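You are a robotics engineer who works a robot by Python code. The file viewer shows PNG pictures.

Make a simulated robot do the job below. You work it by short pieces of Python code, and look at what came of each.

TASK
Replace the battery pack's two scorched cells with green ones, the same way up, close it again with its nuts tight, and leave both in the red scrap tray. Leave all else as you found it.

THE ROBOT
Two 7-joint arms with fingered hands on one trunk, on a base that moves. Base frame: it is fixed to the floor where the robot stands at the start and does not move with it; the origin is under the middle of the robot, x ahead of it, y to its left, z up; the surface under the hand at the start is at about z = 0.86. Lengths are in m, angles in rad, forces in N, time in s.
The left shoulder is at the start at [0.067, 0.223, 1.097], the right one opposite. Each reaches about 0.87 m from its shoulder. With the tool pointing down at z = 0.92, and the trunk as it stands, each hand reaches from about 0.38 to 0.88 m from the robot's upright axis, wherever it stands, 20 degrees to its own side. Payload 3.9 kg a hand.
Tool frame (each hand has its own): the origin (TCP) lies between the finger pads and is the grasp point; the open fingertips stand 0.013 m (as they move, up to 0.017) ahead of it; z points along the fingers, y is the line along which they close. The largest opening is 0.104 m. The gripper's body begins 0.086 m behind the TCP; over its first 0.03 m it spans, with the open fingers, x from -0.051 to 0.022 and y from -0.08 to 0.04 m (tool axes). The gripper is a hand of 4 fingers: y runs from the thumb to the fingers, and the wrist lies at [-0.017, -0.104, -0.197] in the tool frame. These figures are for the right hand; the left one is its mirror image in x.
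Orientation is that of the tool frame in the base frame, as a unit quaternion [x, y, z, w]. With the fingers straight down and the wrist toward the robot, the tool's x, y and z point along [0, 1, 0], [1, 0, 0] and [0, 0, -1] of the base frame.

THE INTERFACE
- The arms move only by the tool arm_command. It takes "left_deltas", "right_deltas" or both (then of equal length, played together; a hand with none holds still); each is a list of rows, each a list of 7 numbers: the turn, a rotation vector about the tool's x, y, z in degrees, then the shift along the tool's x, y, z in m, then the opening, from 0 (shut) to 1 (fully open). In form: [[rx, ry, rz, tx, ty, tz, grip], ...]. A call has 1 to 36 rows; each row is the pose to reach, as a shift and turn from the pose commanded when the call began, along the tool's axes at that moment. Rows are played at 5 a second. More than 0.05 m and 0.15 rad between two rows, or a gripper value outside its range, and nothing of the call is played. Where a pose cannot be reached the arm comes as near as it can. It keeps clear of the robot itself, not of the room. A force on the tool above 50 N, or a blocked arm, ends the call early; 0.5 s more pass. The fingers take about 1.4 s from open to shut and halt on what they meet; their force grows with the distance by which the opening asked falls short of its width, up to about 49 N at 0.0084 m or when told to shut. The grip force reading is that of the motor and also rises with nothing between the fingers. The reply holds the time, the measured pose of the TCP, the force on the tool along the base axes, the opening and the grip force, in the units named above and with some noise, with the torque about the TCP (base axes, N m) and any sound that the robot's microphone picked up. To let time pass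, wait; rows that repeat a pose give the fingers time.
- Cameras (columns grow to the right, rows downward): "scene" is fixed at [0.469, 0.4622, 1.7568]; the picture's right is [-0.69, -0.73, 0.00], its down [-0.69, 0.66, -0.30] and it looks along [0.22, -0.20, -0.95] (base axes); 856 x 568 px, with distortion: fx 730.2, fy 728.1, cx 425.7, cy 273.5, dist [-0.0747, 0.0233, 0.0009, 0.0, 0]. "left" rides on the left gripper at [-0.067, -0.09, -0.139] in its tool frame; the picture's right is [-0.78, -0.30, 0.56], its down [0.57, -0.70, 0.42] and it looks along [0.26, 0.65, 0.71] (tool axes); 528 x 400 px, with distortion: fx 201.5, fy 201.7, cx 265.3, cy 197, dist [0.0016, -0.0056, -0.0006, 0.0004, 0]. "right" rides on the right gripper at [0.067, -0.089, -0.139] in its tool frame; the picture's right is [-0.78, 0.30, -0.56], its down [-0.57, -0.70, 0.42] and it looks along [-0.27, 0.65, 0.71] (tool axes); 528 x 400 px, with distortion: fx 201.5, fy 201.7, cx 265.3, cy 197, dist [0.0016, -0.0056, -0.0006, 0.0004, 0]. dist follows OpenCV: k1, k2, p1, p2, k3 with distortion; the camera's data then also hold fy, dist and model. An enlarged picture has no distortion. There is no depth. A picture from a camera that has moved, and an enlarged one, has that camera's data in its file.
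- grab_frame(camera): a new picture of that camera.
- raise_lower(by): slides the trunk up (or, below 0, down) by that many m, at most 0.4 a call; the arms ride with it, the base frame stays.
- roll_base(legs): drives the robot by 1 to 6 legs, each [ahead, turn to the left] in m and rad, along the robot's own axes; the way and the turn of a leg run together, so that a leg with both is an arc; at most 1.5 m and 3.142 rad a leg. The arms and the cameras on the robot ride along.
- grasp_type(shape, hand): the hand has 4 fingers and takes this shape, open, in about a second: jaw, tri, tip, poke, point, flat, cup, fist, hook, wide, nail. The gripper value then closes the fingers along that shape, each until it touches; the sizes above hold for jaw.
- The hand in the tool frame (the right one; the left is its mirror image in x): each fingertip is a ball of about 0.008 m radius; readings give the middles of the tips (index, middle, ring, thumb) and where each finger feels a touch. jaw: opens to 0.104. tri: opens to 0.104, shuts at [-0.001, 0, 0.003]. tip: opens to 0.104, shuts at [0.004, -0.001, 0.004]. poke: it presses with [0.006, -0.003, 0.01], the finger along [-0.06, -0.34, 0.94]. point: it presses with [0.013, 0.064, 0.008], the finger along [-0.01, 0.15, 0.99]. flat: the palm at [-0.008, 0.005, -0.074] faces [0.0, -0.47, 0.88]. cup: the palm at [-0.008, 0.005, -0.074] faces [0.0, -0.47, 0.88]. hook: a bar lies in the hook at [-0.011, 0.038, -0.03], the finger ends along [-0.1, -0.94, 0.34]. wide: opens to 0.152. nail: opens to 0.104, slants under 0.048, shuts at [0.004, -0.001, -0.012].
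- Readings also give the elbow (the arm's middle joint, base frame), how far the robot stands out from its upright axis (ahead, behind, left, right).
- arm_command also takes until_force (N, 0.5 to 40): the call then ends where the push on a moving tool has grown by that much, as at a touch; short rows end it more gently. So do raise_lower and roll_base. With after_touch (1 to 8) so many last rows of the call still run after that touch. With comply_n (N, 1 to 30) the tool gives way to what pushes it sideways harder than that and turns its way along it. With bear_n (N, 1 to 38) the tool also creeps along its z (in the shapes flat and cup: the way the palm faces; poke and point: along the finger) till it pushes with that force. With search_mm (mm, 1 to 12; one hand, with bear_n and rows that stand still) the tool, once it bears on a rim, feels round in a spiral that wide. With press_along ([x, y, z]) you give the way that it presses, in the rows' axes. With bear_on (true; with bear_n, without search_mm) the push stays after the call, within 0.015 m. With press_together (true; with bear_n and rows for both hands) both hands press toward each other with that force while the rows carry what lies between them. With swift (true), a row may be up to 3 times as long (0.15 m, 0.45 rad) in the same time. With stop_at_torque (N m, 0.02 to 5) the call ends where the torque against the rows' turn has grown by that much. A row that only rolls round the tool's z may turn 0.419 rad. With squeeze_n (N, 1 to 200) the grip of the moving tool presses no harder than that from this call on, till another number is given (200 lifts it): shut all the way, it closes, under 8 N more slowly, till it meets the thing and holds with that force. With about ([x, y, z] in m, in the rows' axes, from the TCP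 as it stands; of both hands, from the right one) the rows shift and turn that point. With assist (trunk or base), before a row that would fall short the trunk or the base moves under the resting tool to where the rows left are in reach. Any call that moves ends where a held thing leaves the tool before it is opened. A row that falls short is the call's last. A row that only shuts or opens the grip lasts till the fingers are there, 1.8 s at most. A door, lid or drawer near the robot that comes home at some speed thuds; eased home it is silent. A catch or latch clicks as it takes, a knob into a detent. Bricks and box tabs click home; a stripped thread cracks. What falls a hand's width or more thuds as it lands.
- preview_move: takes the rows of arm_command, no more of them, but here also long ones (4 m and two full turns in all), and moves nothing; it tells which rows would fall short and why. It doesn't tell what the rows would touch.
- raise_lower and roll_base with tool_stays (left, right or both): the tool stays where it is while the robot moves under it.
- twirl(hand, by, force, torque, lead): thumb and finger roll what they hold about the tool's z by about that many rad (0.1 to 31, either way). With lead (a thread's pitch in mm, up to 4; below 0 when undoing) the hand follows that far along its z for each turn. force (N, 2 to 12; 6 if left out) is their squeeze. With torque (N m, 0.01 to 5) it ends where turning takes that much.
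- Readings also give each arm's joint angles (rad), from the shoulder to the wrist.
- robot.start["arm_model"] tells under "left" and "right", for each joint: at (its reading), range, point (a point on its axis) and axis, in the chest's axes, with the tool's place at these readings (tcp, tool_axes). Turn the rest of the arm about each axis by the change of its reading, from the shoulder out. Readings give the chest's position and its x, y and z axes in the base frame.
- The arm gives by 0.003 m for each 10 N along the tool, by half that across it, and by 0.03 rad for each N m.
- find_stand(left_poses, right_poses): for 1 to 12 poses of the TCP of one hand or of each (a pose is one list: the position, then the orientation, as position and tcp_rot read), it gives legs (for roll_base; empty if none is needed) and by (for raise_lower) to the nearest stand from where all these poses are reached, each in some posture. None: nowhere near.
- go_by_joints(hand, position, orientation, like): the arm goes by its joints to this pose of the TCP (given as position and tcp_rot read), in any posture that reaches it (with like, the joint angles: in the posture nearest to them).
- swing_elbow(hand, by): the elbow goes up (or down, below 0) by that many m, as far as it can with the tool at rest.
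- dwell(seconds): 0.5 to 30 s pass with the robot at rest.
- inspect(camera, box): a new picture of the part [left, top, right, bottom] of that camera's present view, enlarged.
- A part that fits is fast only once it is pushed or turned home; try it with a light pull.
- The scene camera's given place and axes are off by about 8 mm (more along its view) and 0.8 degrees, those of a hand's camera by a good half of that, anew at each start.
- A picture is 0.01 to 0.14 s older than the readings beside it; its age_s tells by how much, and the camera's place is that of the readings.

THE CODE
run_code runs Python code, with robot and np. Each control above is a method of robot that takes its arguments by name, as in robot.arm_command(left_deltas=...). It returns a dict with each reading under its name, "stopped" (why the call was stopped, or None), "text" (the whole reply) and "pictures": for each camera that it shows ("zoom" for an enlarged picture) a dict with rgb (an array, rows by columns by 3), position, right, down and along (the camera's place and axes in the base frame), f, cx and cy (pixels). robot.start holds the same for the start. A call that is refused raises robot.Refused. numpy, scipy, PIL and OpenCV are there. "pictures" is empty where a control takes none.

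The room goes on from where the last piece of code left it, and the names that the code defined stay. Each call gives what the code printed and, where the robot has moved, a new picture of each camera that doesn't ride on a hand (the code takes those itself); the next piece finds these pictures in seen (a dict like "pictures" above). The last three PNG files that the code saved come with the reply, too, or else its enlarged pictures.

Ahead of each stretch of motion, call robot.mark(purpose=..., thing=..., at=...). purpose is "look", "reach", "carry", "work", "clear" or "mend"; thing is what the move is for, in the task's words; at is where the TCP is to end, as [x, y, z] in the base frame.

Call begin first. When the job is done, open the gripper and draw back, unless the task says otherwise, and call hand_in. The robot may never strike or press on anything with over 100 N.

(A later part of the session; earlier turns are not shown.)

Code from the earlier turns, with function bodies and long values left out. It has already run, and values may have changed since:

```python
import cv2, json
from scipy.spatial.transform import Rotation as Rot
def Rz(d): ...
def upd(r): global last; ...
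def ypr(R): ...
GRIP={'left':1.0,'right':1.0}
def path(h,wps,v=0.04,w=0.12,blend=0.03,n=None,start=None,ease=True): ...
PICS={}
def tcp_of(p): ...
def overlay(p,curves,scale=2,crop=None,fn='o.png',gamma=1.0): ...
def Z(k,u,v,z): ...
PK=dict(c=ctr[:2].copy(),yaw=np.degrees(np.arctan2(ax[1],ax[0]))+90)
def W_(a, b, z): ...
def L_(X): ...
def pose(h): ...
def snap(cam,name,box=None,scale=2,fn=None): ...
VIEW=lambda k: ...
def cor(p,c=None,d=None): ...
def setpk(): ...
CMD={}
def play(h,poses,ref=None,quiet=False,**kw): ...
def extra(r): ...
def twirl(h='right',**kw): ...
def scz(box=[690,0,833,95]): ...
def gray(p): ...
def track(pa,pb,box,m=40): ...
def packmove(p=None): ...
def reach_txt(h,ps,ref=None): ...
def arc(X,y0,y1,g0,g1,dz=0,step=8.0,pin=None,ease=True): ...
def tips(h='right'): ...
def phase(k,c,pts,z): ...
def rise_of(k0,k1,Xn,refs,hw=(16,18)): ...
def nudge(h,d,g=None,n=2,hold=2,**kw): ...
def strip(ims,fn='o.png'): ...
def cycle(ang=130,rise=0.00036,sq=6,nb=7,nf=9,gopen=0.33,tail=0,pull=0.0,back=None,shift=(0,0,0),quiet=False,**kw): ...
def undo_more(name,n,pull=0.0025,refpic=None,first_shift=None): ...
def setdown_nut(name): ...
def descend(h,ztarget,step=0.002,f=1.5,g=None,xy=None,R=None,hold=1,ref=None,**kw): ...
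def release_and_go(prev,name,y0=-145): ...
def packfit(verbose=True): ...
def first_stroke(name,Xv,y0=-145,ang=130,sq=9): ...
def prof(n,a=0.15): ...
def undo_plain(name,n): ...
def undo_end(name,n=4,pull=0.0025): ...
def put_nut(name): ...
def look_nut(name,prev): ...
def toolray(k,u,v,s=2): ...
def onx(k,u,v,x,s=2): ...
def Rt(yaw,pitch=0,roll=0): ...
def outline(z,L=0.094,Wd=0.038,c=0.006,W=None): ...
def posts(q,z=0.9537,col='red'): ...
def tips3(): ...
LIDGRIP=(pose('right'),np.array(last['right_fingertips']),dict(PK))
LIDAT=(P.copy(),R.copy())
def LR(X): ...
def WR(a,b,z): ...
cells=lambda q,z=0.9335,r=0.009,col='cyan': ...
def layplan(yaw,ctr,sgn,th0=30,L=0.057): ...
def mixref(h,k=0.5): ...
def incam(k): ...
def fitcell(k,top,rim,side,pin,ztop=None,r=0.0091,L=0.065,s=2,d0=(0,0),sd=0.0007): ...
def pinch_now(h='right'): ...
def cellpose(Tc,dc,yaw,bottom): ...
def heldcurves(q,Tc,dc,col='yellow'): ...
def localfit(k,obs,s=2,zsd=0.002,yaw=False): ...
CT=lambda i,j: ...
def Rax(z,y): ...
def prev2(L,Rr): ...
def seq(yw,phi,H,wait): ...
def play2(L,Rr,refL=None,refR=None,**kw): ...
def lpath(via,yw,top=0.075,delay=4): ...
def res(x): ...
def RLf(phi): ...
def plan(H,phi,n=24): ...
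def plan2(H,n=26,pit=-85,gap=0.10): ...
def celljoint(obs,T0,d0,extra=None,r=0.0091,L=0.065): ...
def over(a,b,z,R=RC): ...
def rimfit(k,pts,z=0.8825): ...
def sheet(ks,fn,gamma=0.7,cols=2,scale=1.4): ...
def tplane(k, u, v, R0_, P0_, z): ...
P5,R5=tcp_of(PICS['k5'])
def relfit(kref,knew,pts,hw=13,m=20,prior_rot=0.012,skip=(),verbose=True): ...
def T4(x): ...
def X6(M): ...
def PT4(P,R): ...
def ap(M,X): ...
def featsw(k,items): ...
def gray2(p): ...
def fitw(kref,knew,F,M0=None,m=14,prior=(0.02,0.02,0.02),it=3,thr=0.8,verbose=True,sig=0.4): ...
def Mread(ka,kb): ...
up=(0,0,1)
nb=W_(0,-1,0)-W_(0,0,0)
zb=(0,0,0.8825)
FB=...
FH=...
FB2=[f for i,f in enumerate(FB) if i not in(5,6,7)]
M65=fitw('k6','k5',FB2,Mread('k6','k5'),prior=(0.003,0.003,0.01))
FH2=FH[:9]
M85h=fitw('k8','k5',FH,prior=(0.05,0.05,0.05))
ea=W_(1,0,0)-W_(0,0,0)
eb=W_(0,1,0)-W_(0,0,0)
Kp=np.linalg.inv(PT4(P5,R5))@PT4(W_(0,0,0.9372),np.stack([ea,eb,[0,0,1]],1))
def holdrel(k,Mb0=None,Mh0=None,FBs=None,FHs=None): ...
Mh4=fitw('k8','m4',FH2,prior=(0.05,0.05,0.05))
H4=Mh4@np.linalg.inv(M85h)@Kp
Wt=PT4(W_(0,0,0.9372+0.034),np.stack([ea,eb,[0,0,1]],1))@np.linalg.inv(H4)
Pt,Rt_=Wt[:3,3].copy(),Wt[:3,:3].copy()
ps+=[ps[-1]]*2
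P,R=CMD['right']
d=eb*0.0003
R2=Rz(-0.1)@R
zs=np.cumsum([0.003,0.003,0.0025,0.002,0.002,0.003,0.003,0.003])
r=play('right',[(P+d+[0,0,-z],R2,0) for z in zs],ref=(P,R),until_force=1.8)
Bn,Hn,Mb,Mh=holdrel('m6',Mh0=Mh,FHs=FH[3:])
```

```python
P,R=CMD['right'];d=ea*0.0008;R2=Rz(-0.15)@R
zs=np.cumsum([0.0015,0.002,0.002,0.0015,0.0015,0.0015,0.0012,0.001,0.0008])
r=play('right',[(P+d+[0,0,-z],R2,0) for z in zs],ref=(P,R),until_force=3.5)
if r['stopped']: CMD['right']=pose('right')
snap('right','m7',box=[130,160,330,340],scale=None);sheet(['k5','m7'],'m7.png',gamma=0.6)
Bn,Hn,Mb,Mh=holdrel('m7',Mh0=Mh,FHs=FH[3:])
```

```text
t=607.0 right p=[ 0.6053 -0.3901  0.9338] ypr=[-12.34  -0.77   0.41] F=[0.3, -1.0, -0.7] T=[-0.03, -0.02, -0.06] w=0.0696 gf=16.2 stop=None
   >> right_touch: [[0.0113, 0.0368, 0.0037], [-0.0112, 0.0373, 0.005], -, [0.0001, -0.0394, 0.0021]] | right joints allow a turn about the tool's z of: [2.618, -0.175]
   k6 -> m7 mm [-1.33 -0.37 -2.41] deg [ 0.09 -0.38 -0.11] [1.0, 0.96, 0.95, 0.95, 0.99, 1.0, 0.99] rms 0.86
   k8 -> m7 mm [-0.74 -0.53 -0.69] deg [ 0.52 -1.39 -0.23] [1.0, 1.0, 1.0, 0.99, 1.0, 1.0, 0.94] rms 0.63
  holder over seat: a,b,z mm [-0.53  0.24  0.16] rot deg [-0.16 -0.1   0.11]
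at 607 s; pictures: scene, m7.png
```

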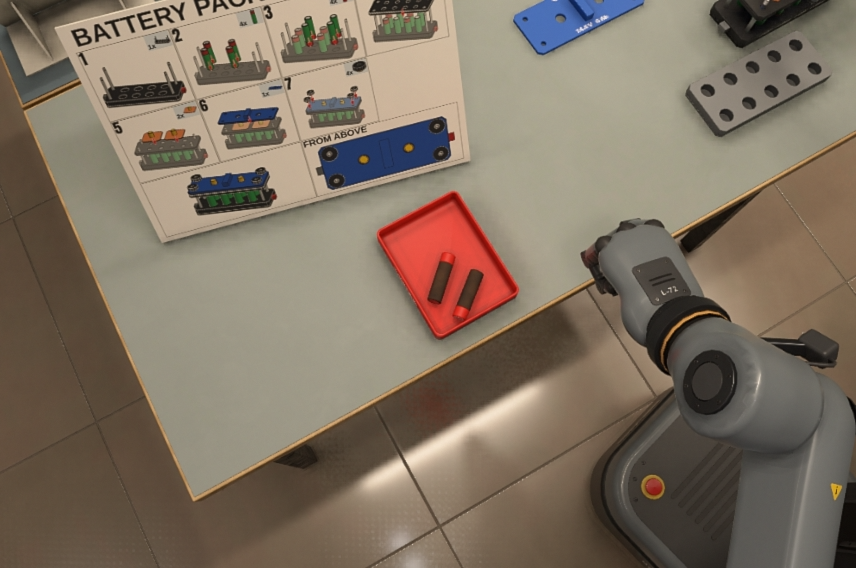

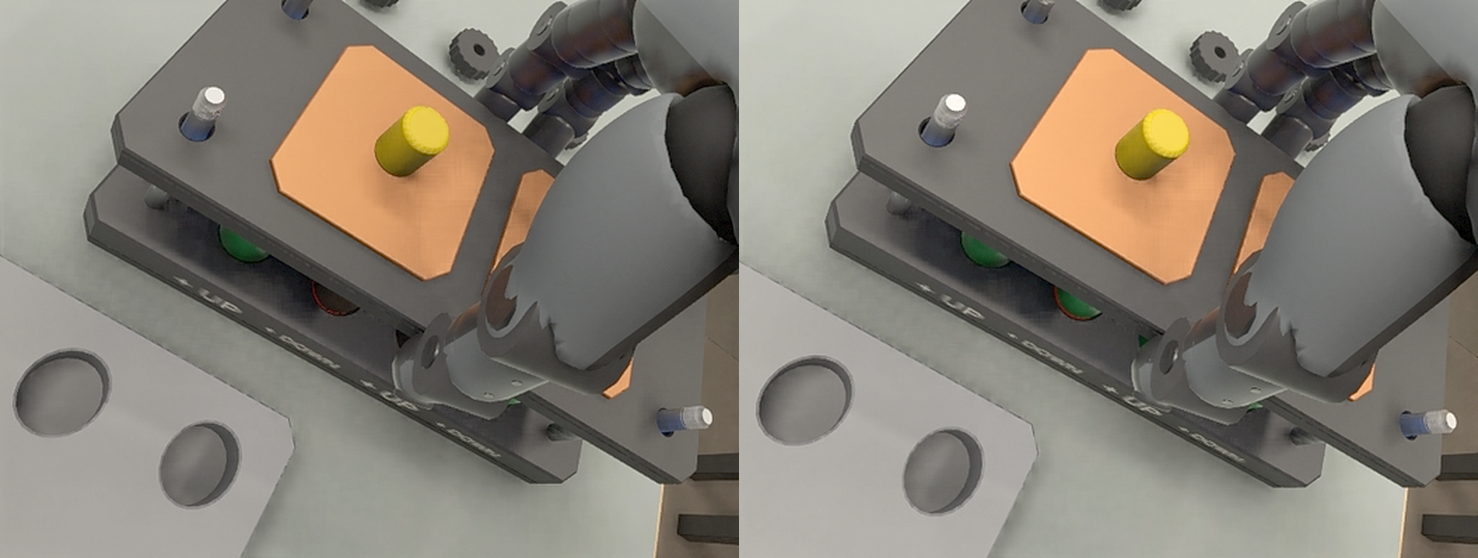

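```python
P,R=CMD['right']
robot.mark(purpose='clear',thing='cell holder of the battery pack',at=[float(P[0]),float(P[1]),0.98])
P2=P+ea*0.0005
ps=[(P2,R,0.0),(P2,R,0.88)]+[(P2+[0,0,z],R,0.9) for z in(0.004,0.014,0.028,0.04,0.046)]
r=play('right',ps,ref=(P,R))
snap('right','m8',box=[130,160,330,340],scale=None);overlay(cor('m8'),[],fn='m8.png',gamma=0.6)
Bn,Hn,Mb,Mh=holdrel('m8',Mb0=Mread('m7','m8')@Mb,Mh0=Mread('m7','m8')@Mh,FHs=FH[3:])
packfit()
print(LIDAT[0],ypr(LIDAT[1]),LIDGRIP)
for k in('j1','j2','j3','j4'):
    P,R=tcp_of(PICS[k]);st=PICS[k]['state'];print(k,P,np.round(ypr(R),2),st['right_gripper_width'],st['right_fingertips'],PICS[k]['f'],PICS[k]['rgb'].shape)
sheet(['j1','j2','j3','j4'],'js.png')
```

```text
t=610.4 right p=[ 0.605  -0.3926  0.9797] ypr=[-12.34  -0.77   0.41] F=[0.1, 0.0, 0.0] T=[-0.01, -0.01, 0.01] w=0.0928 gf=0.0 stop=None
   >> right joints allow a turn about the tool's z of: [2.443, -0.175]
   k6 -> m8 mm [-0.07 -1.08 43.35] deg [ 0.11 -0.37 -0.06] [0.98, -0.59, -0.76, -0.79, 0.99, 0.99, 0.99] rms 0.45
   k8 -> m8 mm [ 0.33 -1.37 45.66] deg [ 0.45 -1.24  0.09] [0.94, 0.98, 1.0, 1.0, 1.0, 1.0, 0.08] rms 0.15
  holder over seat: a,b,z mm [-0.34  0.11 -0.43] rot deg [-0.07  0.03 -0.15]
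  pack shift mm [2.04 0.08] turn 0.76 n 7 err 0.12
[ 0.7923 -0.1714  0.8783] [-21.3497  -0.0924   0.0865] ((array([ 0.6051, -0.3954,  0.9579]), array([[ 0.3574,  0.9339, -0.0076],
       [ 0.9339, -0.3574, -0.0001],
       [-0.0028, -0.007 , -1.    ]])), array([[ 0.0093,  0.0275,  0.0038],
       [-0.011 , -0.0032, -0.0522],
       [-0.0302, -0.0076, -0.0598],
       [-0.0003, -0.0321,  0.0032]]), {'c': array([ 0.6038, -0.39  ]), 'yaw': np.float64(-12.33165102638166)})
j1 [ 0.6051 -0.3954  0.9579] [-20.94   0.4   -0.16] 0.0429 [[0.0093, 0.0275, 0.0038], [-0.011, -0.0032, -0.0522], [-0.0302, -0.0076, -0.0598], [-0.0003, -0.0321, 0.0032]] 445.4 (399, 528, 3)
j2 [ 0.6028 -0.3937  0.9884] [-20.76   0.37  -0.18] 0.0427 [[0.0093, 0.0275, 0.0038], [-0.0108, -0.0026, -0.0567], [-0.03, -0.0045, -0.0642], [-0.0003, -0.0321, 0.0032]] 445.4 (399, 528, 3)
j3 [ 0.7923 -0.1714  0.8783] [-21.35  -0.09   0.09] 0.0423 [[0.0095, 0.026, 0.0042], [-0.0108, -0.0026, -0.0567], [-0.03, -0.0045, -0.0642], [-0.0003, -0.0321, 0.0032]] 445.4 (399, 528, 3)
j4 [ 0.792  -0.1702  0.9143] [-21.32  -0.23   0.09] 0.0662 [[0.009, 0.0387, 0.0039], [-0.0118, -0.0039, -0.0459], [-0.0304, -0.0075, -0.0543], [0.0, -0.0411, 0.0025]] 444.8 (399, 528, 3)
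at 610 s; pictures: scene, m8.png, js.png
```

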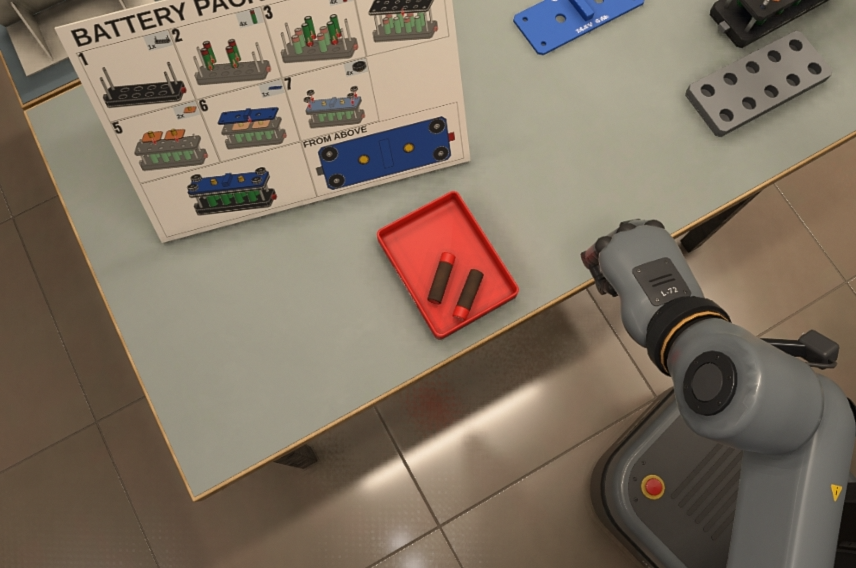

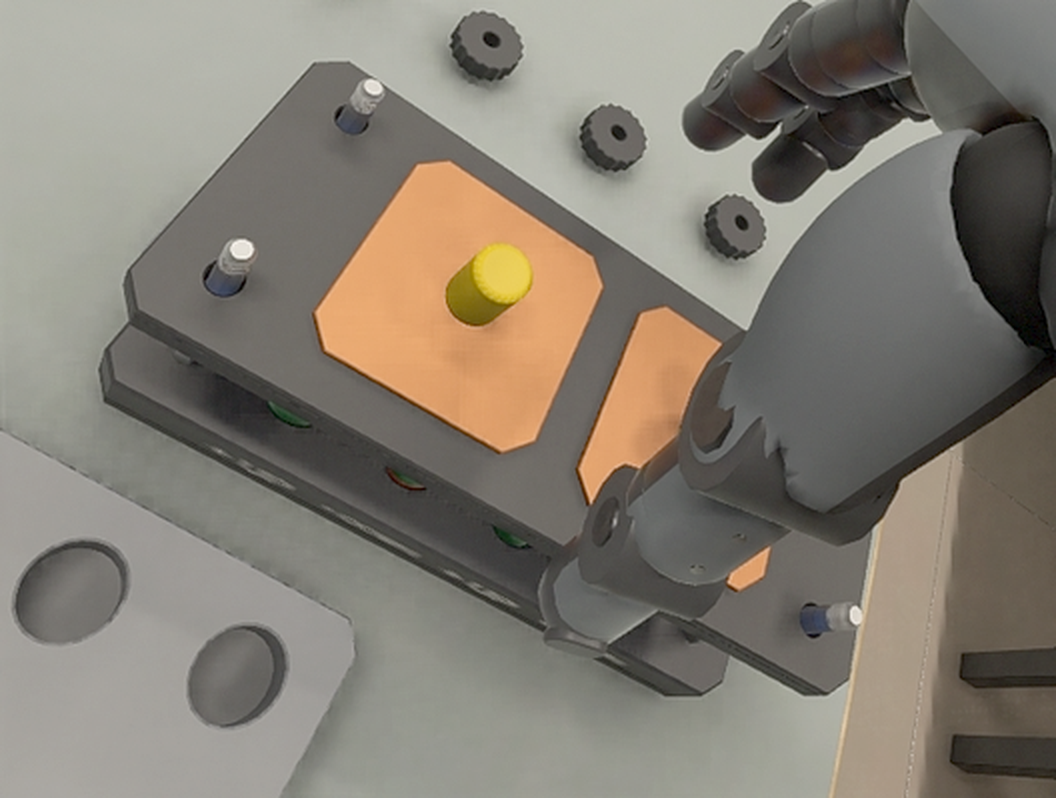

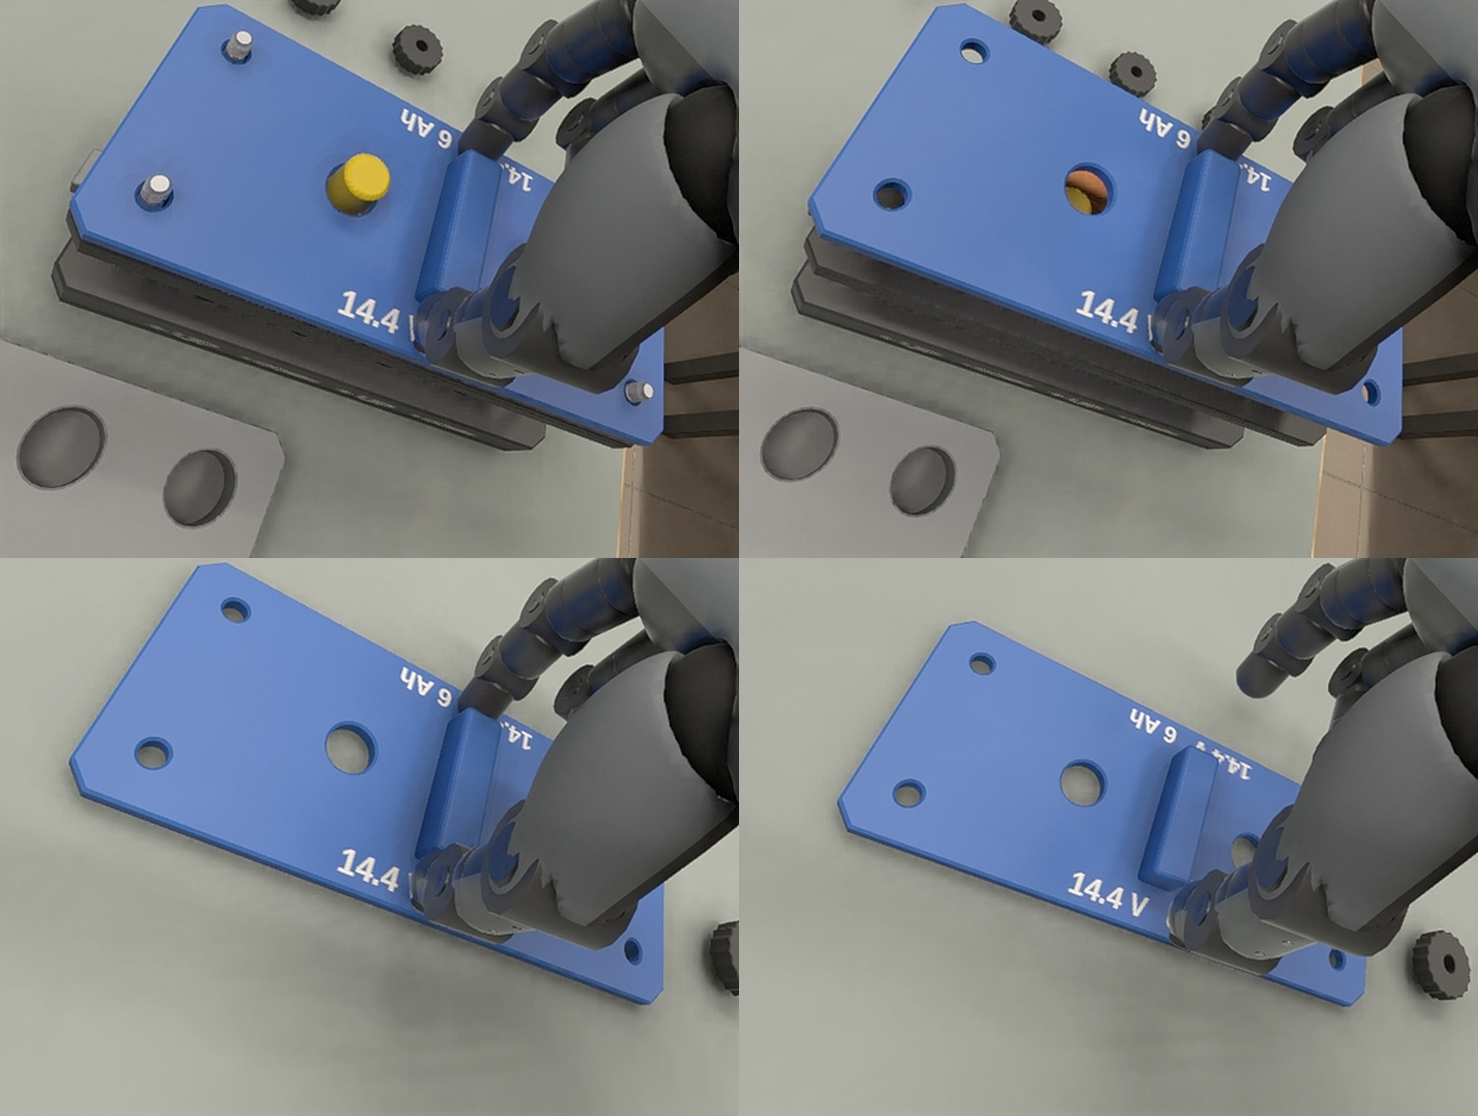

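```python
Pl_,Rl_=LIDAT
robot.mark(purpose='reach',thing="battery pack's lid",at=[float(x) for x in Pl_])
upd(robot.grasp_type(shape='tip',hand='right'));GRIP['right']=1.0
P,R=CMD['right']
ps=path('right',[(np.array([0.68,-0.30,0.985]),Rt(-16),0.8),(Pl_+[-0.008,-0.01,0.06],Rl_,0.62),(Pl_+[0,0,0.03],Rl_,0.6),(Pl_+[0,0,0.007],Rl_,0.58)],v=0.035,blend=0.025,start=(P,R));ps+=[ps[-1]]
print(len(ps),reach_txt('right',ps))
r=play('right',ps,ref=(P,R))
snap('right','n1',box=[130,160,330,340],scale=None);overlay(cor('j3'),[],fn='j3.png',gamma=0.7);overlay(cor('n1'),[],fn='n1.png',gamma=0.7);overlay(cor('j1'),[],fn='j1.png',gamma=0.6)
```

```text
14 every row is in reach
t=614.6 right p=[ 0.792  -0.1685  0.8865] ypr=[-21.44  -0.03   0.25] F=[-0.5, 0.1, 0.0] T=[0.01, 0.0, 0.0] w=0.0614 gf=0.0 stop=None
   >> right joints allow a turn about the tool's z of: [0.349, -0.349]
at 615 s; pictures: scene, j3.png, n1.png, j1.png
```

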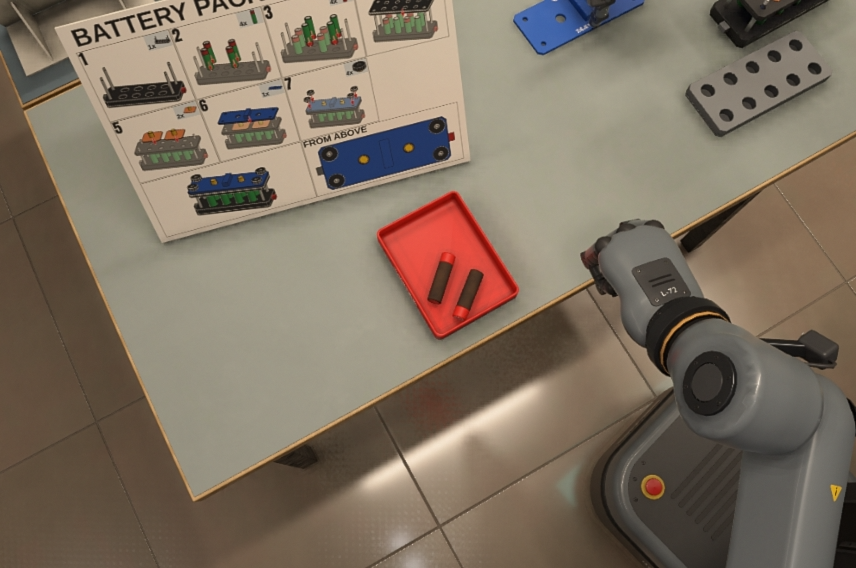

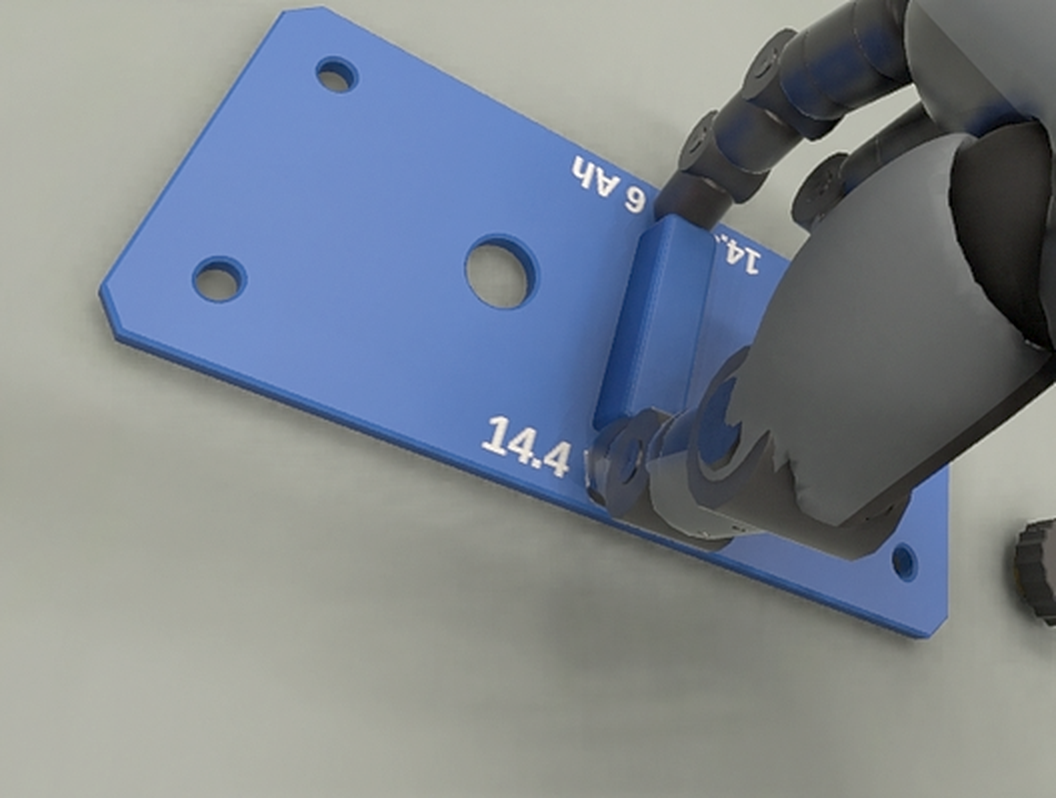

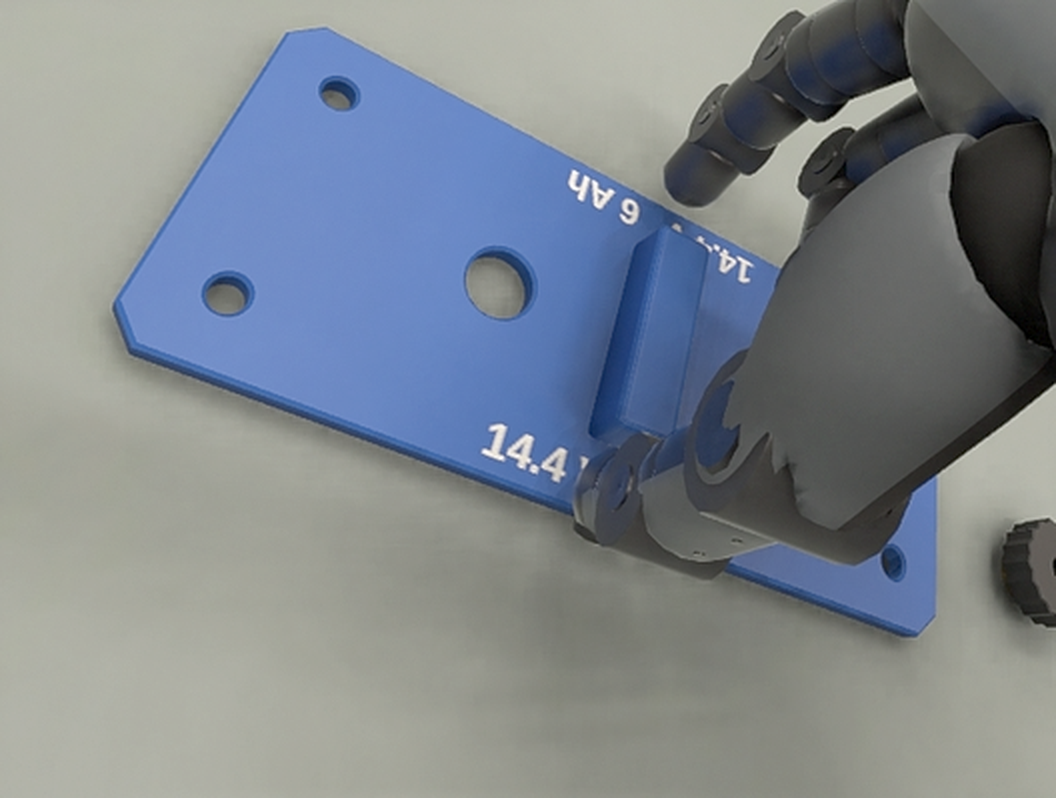

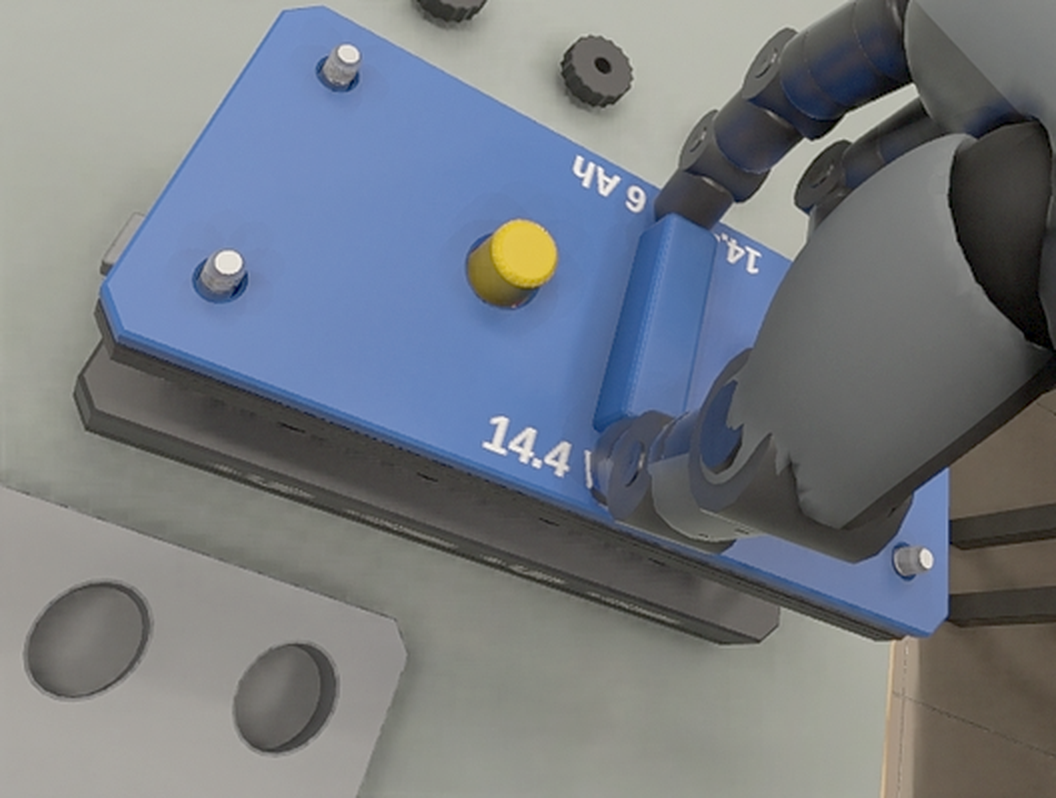

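```python
P3,R3=tcp_of(PICS['j3']);zl=(0,0,P3[2]-0.0139)
FL=featsw('j3',[(220,280,zl,up,17),(337,76,zl,up,14),(502,271,zl,up,23),(905,563,zl,up,12),(527,447,zl,up,20),(606,182,zl,up,14),(742,256,zl,up,9),(108,290,zl,up,10),(303,14,zl,up,12),(936,622,zl,up,10)])
Mn=fitw('j3','n1',FL,Mread('j3','n1'),prior=(0.005,0.005,0.02))
P,R=CMD['right'];Mt=PT4(P,R)@Mn;P2,R2=Mt[:3,3],Mt[:3,:3];print(P2-P,ypr(R2))
ps=[(P+(P2-P)*np.array([0.8,0.8,0.5]),R2,0.56),(P2,R2,0.54),(P2,R2,0.54)]
r=play('right',ps,ref=(P,R))
snap('right','n2',box=[130,160,330,340],scale=None);Mn=fitw('j3','n2',FL,None,prior=(0.005,0.005,0.02))
```

```text
j3 -> n1 mm [-2.08  1.21  6.36] deg [ 0.08 -0.23 -0.15] [1.0, 1.0, 0.99, 0.84, 0.99, 0.99, 0.98, 1.0, 0.99, 0.99] rms 0.44
[ 0.0004 -0.0024 -0.0064] [-21.1988  -0.0091  -0.1478]
t=615.6 right p=[ 0.7917 -0.1709  0.8793] ypr=[-21.6    0.13  -0.19] F=[0.2, 0.9, 1.1] T=[0.0, -0.04, 0.03] w=0.0568 gf=0.0 stop=None
   >> right joints allow a turn about the tool's z of: [0.349, -0.349]
   j3 -> n2 mm [ 0.08  0.18 -0.46] deg [-0.01  0.16 -0.09] [1.0, 1.0, 0.99, 0.99, 0.99, 1.0, 0.99, 1.0, 0.99, 0.99] rms 0.19
at 616 s; pictures: scene, 518_zoom.png
```

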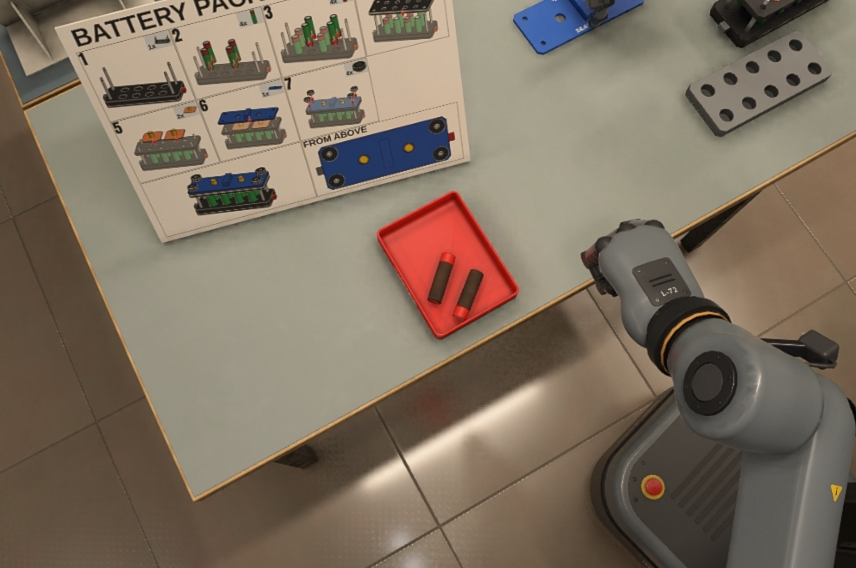

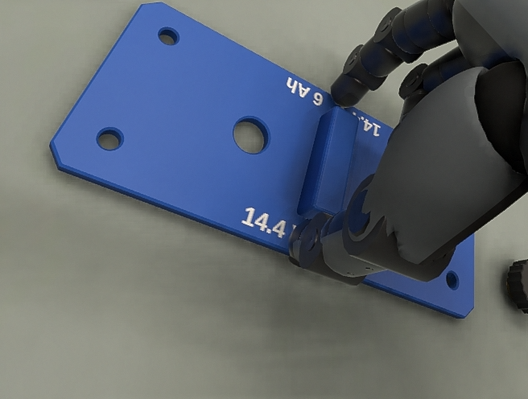

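```python
P,R=CMD['right'];P2=P+[0,0,0.0004]
r=play('right',[(P2,R,0.5),(P2,R,0.0),(P2,R,0.0)],ref=(P,R),squeeze_n=10);tips()
robot.mark(purpose='carry',thing="battery pack's lid",at=[0.6063,-0.3956,0.958])
ps=[(P2+[0,0,z]+np.array([-1,-0.3,0])*s,R,0) for z,s in((0.002,0),(0.008,0),(0.018,0.001),(0.03,0.004),(0.038,0.007))]
r=play('right',ps+[ps[-1]],ref=(P2,R));tips()
snap('right','n3',box=[130,160,330,340],scale=None);Ml=fitw('j3','n3',FL,None,prior=(0.05,0.05,0.05))
P1,R1=tcp_of(PICS['j1']);e1=Z('j1',92,408,0.8825);print(L_(e1))
FBj=featsw('j1',[(82,385,zb,up,11),(88,426,e1,nb,10),(775,622,zb,up,9),(757,640,zb,up,9),(722,641,e1,nb,8)])
FLj=[f for i,f in enumerate(FL) if i>3]
M31=fitw('j3','j1',FLj,None,prior=(0.05,0.05,0.05));M32=fitw('j3','j2',FL,None,prior=(0.05,0.05,0.05));M12=fitw('j1','j2',FBj,Mread('j1','j2'),prior=(0.003,0.003,0.01));print(X6(Mread('j1','j2'))*1000)
overlay(cor('j2'),[],fn='j2.png',gamma=0.55)
```

```text
t=617.1 right p=[ 0.7919 -0.1715  0.8802] ypr=[-21.6    0.06  -0.09] F=[-0.2, -0.2, 0.4] T=[0.0, -0.07, -0.03] w=0.0417 gf=10.4 stop=None
   >> left_mean force: [-0.14, 0.24, -0.06] | right_mean force: [0.0, 0.02, 0.25] | right_touch: [[0.0087, 0.023, 0.004], -, -, [-0.0003, -0.0242, 0.0031]] | right joints allow a turn about the tool's z of: [0.349, -0.349]
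   tips [0.0083 0.0276 0.0043] [-0.0007 -0.0301  0.002 ] dist 0.0584 mid [ 0.0038 -0.0012  0.0032] touch [[0.0087, 0.023, 0.004], None, None, [-0.0003, -0.0242, 0.0031]]
t=618.5 right p=[ 0.7857 -0.174   0.9172] ypr=[-21.6    0.13  -0.19] F=[-0.1, -0.6, -0.6] T=[-0.01, 0.0, 0.02] w=0.0415 gf=10.6 stop=None
   >> right_touch: [[0.0077, 0.0231, 0.0041], -, -, [-0.0004, -0.024, 0.0029]] | right joints allow a turn about the tool's z of: [0.524, -0.524]
   tips [0.0092 0.0278 0.0052] [-0.0007 -0.0301  0.002 ] dist 0.0588 mid [ 0.0043 -0.0011  0.0036] touch [[0.0077, 0.0231, 0.0041], None, None, [-0.0004, -0.024, 0.0029]]
   j3 -> n3 mm [-0.55  1.66  0.62] deg [ 0.92  0.06 -1.34] [0.87, -0.79, -0.47, 0.88, 0.99, 0.96, 0.96, 0.96, 0.99, -0.61] rms 0.56
[-0.0884 -0.0363  0.8825]
   j3 -> j1 mm [-0.58 -0.77  0.26] deg [-1.9   1.24 -1.03] [0.97, 0.96, 0.95, 0.87, 0.97, -0.41] rms 2.59
   j3 -> j2 mm [ 0.15 -0.13 -0.46] deg [-0.12 -0.27  0.04] [0.9, -0.74, -0.42, 0.87, 0.97, 0.96, 0.95, 0.95, 0.97, 0.12] rms 0.75
   j1 -> j2 mm [-0.52  1.8  30.19] deg [0.02 0.   0.16] [1.0, 1.0, 0.95, 0.99, 0.99] rms 0.98
[-0.6778  2.9477 30.4841  0.6406  0.3728  3.246 ]
at 619 s; pictures: scene, j2.png
```

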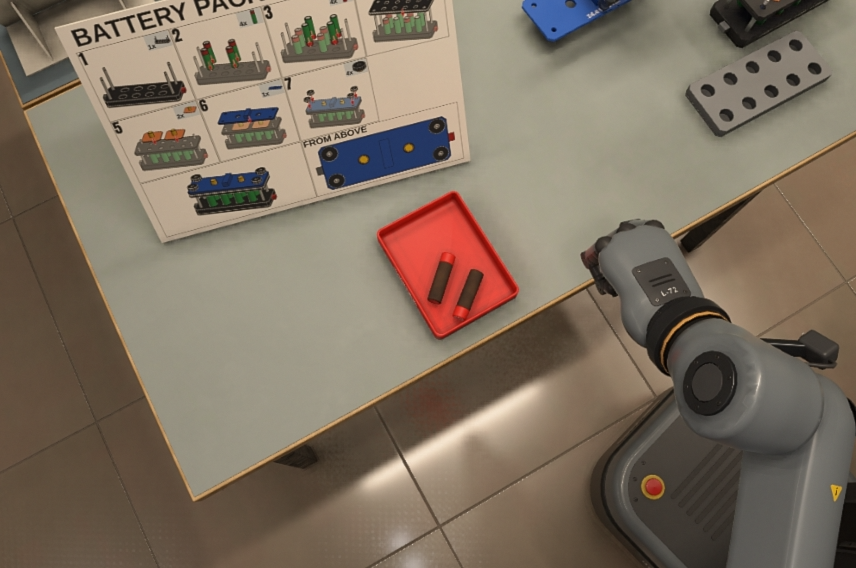

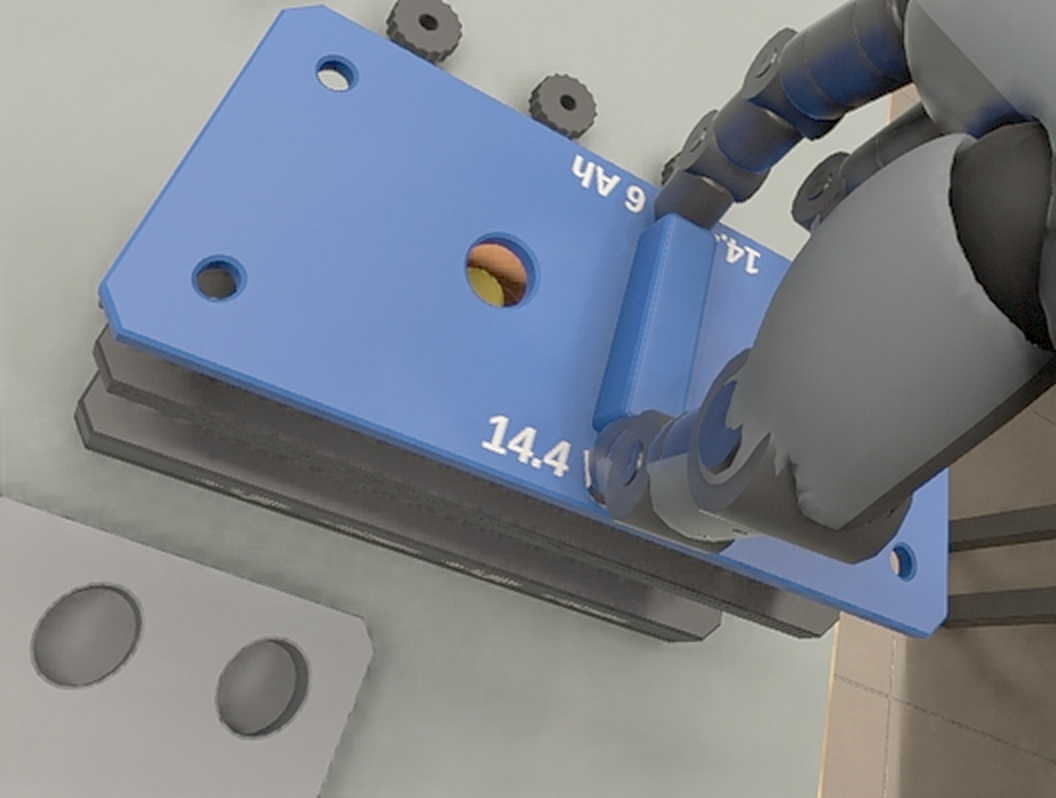

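```python
_gray2=gray2
def grayblue(p):
    a=np.asarray(p['rgb']).astype(np.float32);s=(a[...,2]-a[...,0])/(a.sum(2)+20);w=np.clip((s-0.03)/0.14,0,1)
    lum=a[...,2]/np.median(a[...,2][w>0.99]);return cv2.GaussianBlur((w*lum+(1-w)*1.6).astype(np.float32),(0,0),0.8)
def fitl(ka,kb,F,M0=None,**kw):
    global gray2
    gray2=grayblue
    try: return fitw(ka,kb,F,M0,prior=(0.05,0.05,0.05),**kw)
    finally: gray2=_gray2
M31=fitl('j3','j1',FL,thr=0.9);M32=fitl('j3','j2',FL);Ml=fitl('j3','n3',FL)
Kl=np.linalg.inv(PT4(P1,R1))@PT4(np.r_[LIDGRIP[2]['c'],0.944],Rz(LIDGRIP[2]['yaw']-PK['yaw'])@np.stack([ea,eb,[0,0,1]],1))
L3=Ml@np.linalg.inv(M31)@Kl
Wt=PT4(W_(0,0,0.944+0.026),np.stack([ea,eb,[0,0,1]],1))@np.linalg.inv(L3);print(Wt[:3,3],ypr(Wt[:3,:3]))
sheet(['j3','n3'],'n3.png')
```

```text
j3 -> j1 mm [ 0.06 -0.06 -0.4 ] deg [-0.23 -0.16 -0.22] [-0.35, -0.21, -0.35, -0.29, 0.98, 1.0, 0.96, 0.97, 0.99, 0.97] rms 0.57
   j3 -> j2 mm [ 0.23 -0.07 -0.53] deg [-0.05 -0.1  -0.01] [0.91, 0.92, 0.97, -0.66, 0.98, 0.99, 0.96, 0.99, 1.0, 0.96] rms 0.82
   j3 -> n3 mm [-0.46  1.68  0.4 ] deg [ 0.96 -0.01 -1.39] [0.89, 0.96, 0.95, 0.8, 1.0, 1.0, 0.98, 0.99, 1.0, 0.98] rms 1.12
[ 0.6049 -0.3945  0.9847] [-21.9701  -0.7953  -0.2997]
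at 619 s; pictures: n3.png
```

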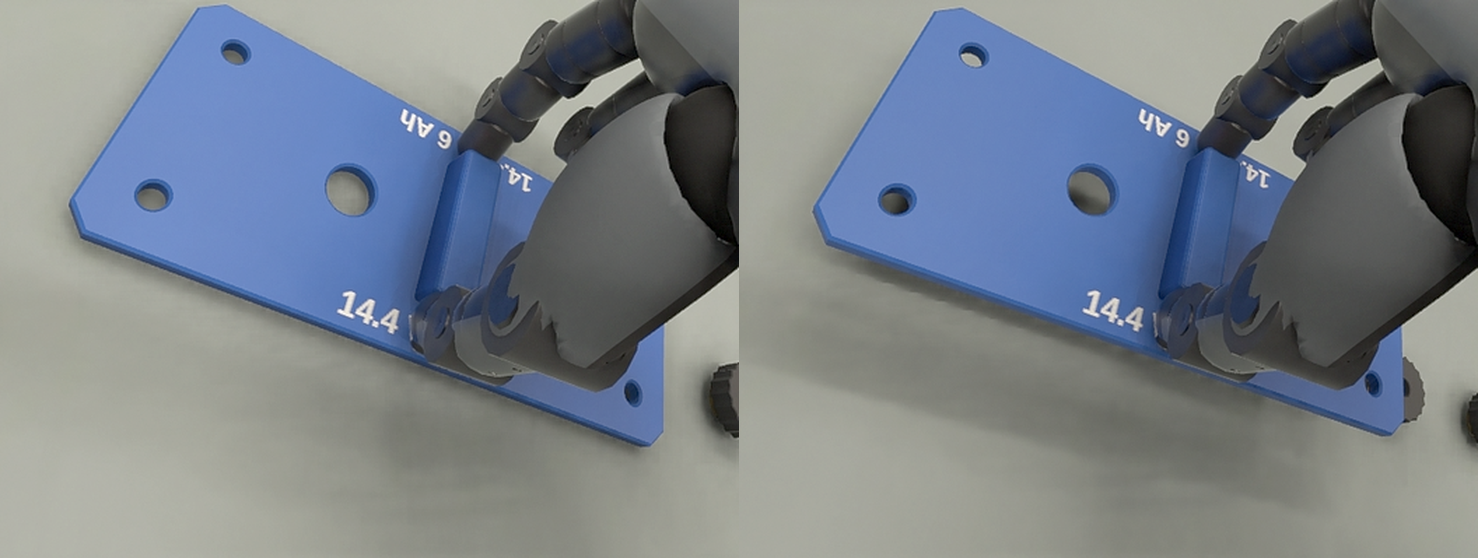

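```python
Pt,Rt_=Wt[:3,3].copy(),Wt[:3,:3].copy();P,R=CMD['right']
ps=path('right',[(np.array([0.762,-0.202,0.993]),Rt_,0),(Pt+[0.012,0.014,0.009],Rt_,0),(Pt,Rt_,0)],v=0.028,blend=0.022,start=(P,R));ps+=[ps[-1]]*2
print([np.round(p[0],3).tolist() for p in ps[1:8]],reach_txt('right',ps))
r=play('right',ps,ref=(P,R))
snap('right','n4',box=[130,160,330,340],scale=None);sheet(['j2','n4'],'n4.png',gamma=0.6)
def lidrel(k,Mb0=None,Ml0=None,F=None):
    Mb=fitw('j1',k,FBj,Mread('j1',k)@np.linalg.inv(PT4(P1,R1))@PT4([0.0012,0,0],np.eye(3))@PT4(P1,R1) if Mb0 is None else Mb0,prior=(0.003,0.003,0.01));Ml=fitl('j3',k,F or FL,Ml0)
    Bn=Mb@Kl;Ln=Ml@np.linalg.inv(M31)@Kl;D=X6(np.linalg.inv(Bn)@Ln)
    print('  lid over seat: a,b,z mm',np.round(D[:3]*1000,2),'rot deg',np.round(np.degrees(D[3:]),2));return D,Mb,Ml
D,Mb,Ml=lidrel('n4',Ml0=Ml)
```

```text
[[0.78, -0.182, 0.934], [0.774, -0.189, 0.955], [0.766, -0.198, 0.98], [0.753, -0.214, 0.992], [0.736, -0.235, 0.993], [0.718, -0.256, 0.993], [0.701, -0.278, 0.993]] every row is in reach
t=622.0 right p=[ 0.6043 -0.3931  0.983 ] ypr=[-22.01  -0.63  -0.29] F=[0.4, 0.3, -1.1] T=[0.0, 0.01, 0.02] w=0.0423 gf=9.7 stop=None
   >> left_mean force: [-0.24, 0.22, 0.12] | right_mean force: [0.16, 0.54, -1.02] | right_touch: [[0.0082, 0.0225, 0.003], -, -, [0.001, -0.0246, 0.0029]] | right joints allow a turn about the tool's z of: [2.269, -0.349]
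   j1 -> n4 mm [-1.43  0.08 25.86] deg [ 1.06  0.14 -1.16] [0.99, 1.0, 0.96, 0.99, 0.99] rms 0.53
   j3 -> n4 mm [-0.37  1.45  0.1 ] deg [ 0.51  0.14 -1.15] [-0.73, 0.93, 0.98, -0.67, 0.98, 1.0, 0.97, 0.98, 1.0, 0.97] rms 0.56
  lid over seat: a,b,z mm [-0.96  1.41 25.37] rot deg [ 0.35  0.1  -0.22]
at 622 s; pictures: scene, n4.png
```

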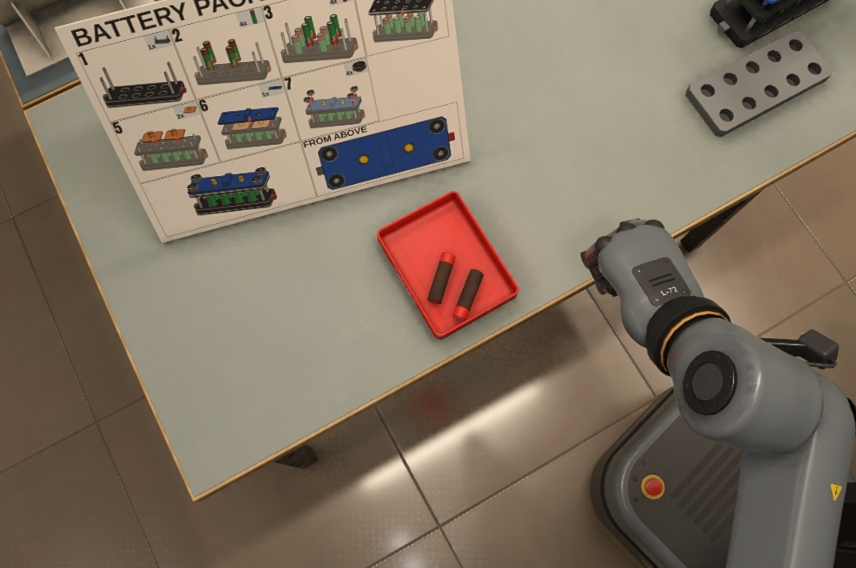

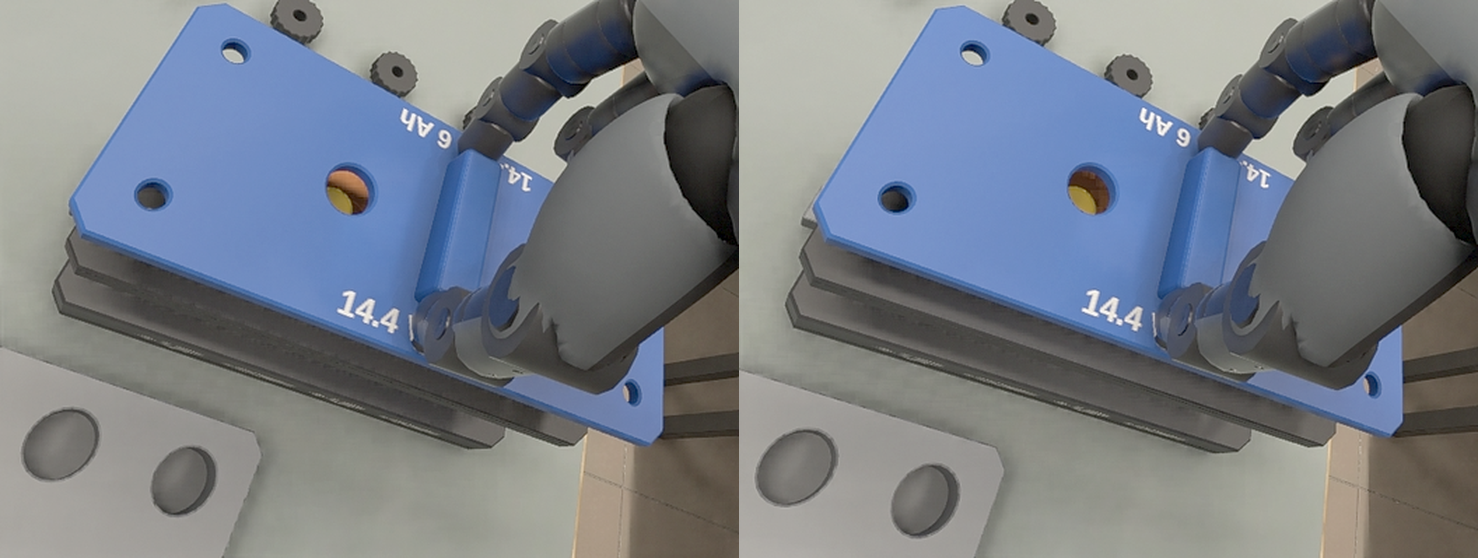

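```python
P,R=CMD['right'];P2=P-ea*D[0]-eb*D[1]+[0,0,0.0185-D[2]];R2=Rot.from_rotvec(-0.7*(ea*D[3]+eb*D[4]+np.array([0,0,D[5]]))).as_matrix()@R
r=play('right',[(P+(P2-P)*np.array([0.8,0.8,0.45]),R2,0),(P2,R2,0),(P2,R2,0),(P2,R2,0)],ref=(P,R))
snap('right','n5',box=[130,160,330,340],scale=None);overlay(cor('n5'),[],fn='n5.png',gamma=0.6)
D,Mb,Ml=lidrel('n5',Ml0=Ml)
```

```text
t=622.9 right p=[ 0.6036 -0.3942  0.9772] ypr=[-22.01  -0.63  -0.29] F=[-0.3, 0.4, -0.9] T=[0.0, -0.03, 0.0] w=0.0424 gf=9.4 stop=None
   >> left_mean force: [-0.06, -0.05, 0.32] | right_mean force: [0.17, 0.01, -0.97] | right_touch: [[0.0097, 0.023, 0.0048], -, -, [0.0017, -0.0241, 0.0031]] | right joints allow a turn about the tool's z of: [2.269, -0.349]
   j1 -> n5 mm [-0.77  0.5  19.55] deg [ 1.04  0.13 -1.19] [0.99, 1.0, 0.99, 1.0, 1.0] rms 0.3
   j3 -> n5 mm [0.23 1.37 0.37] deg [0.46 0.62 0.34] [-0.47, 0.94, 0.98, -0.69, 0.97, 1.0, 0.98, 1.0, -0.66, 0.98] rms 0.6
  lid over seat: a,b,z mm [-1.13  1.15 18.82] rot deg [ 0.46  0.6  -1.75]
at 623 s; pictures: scene, n5.png
```

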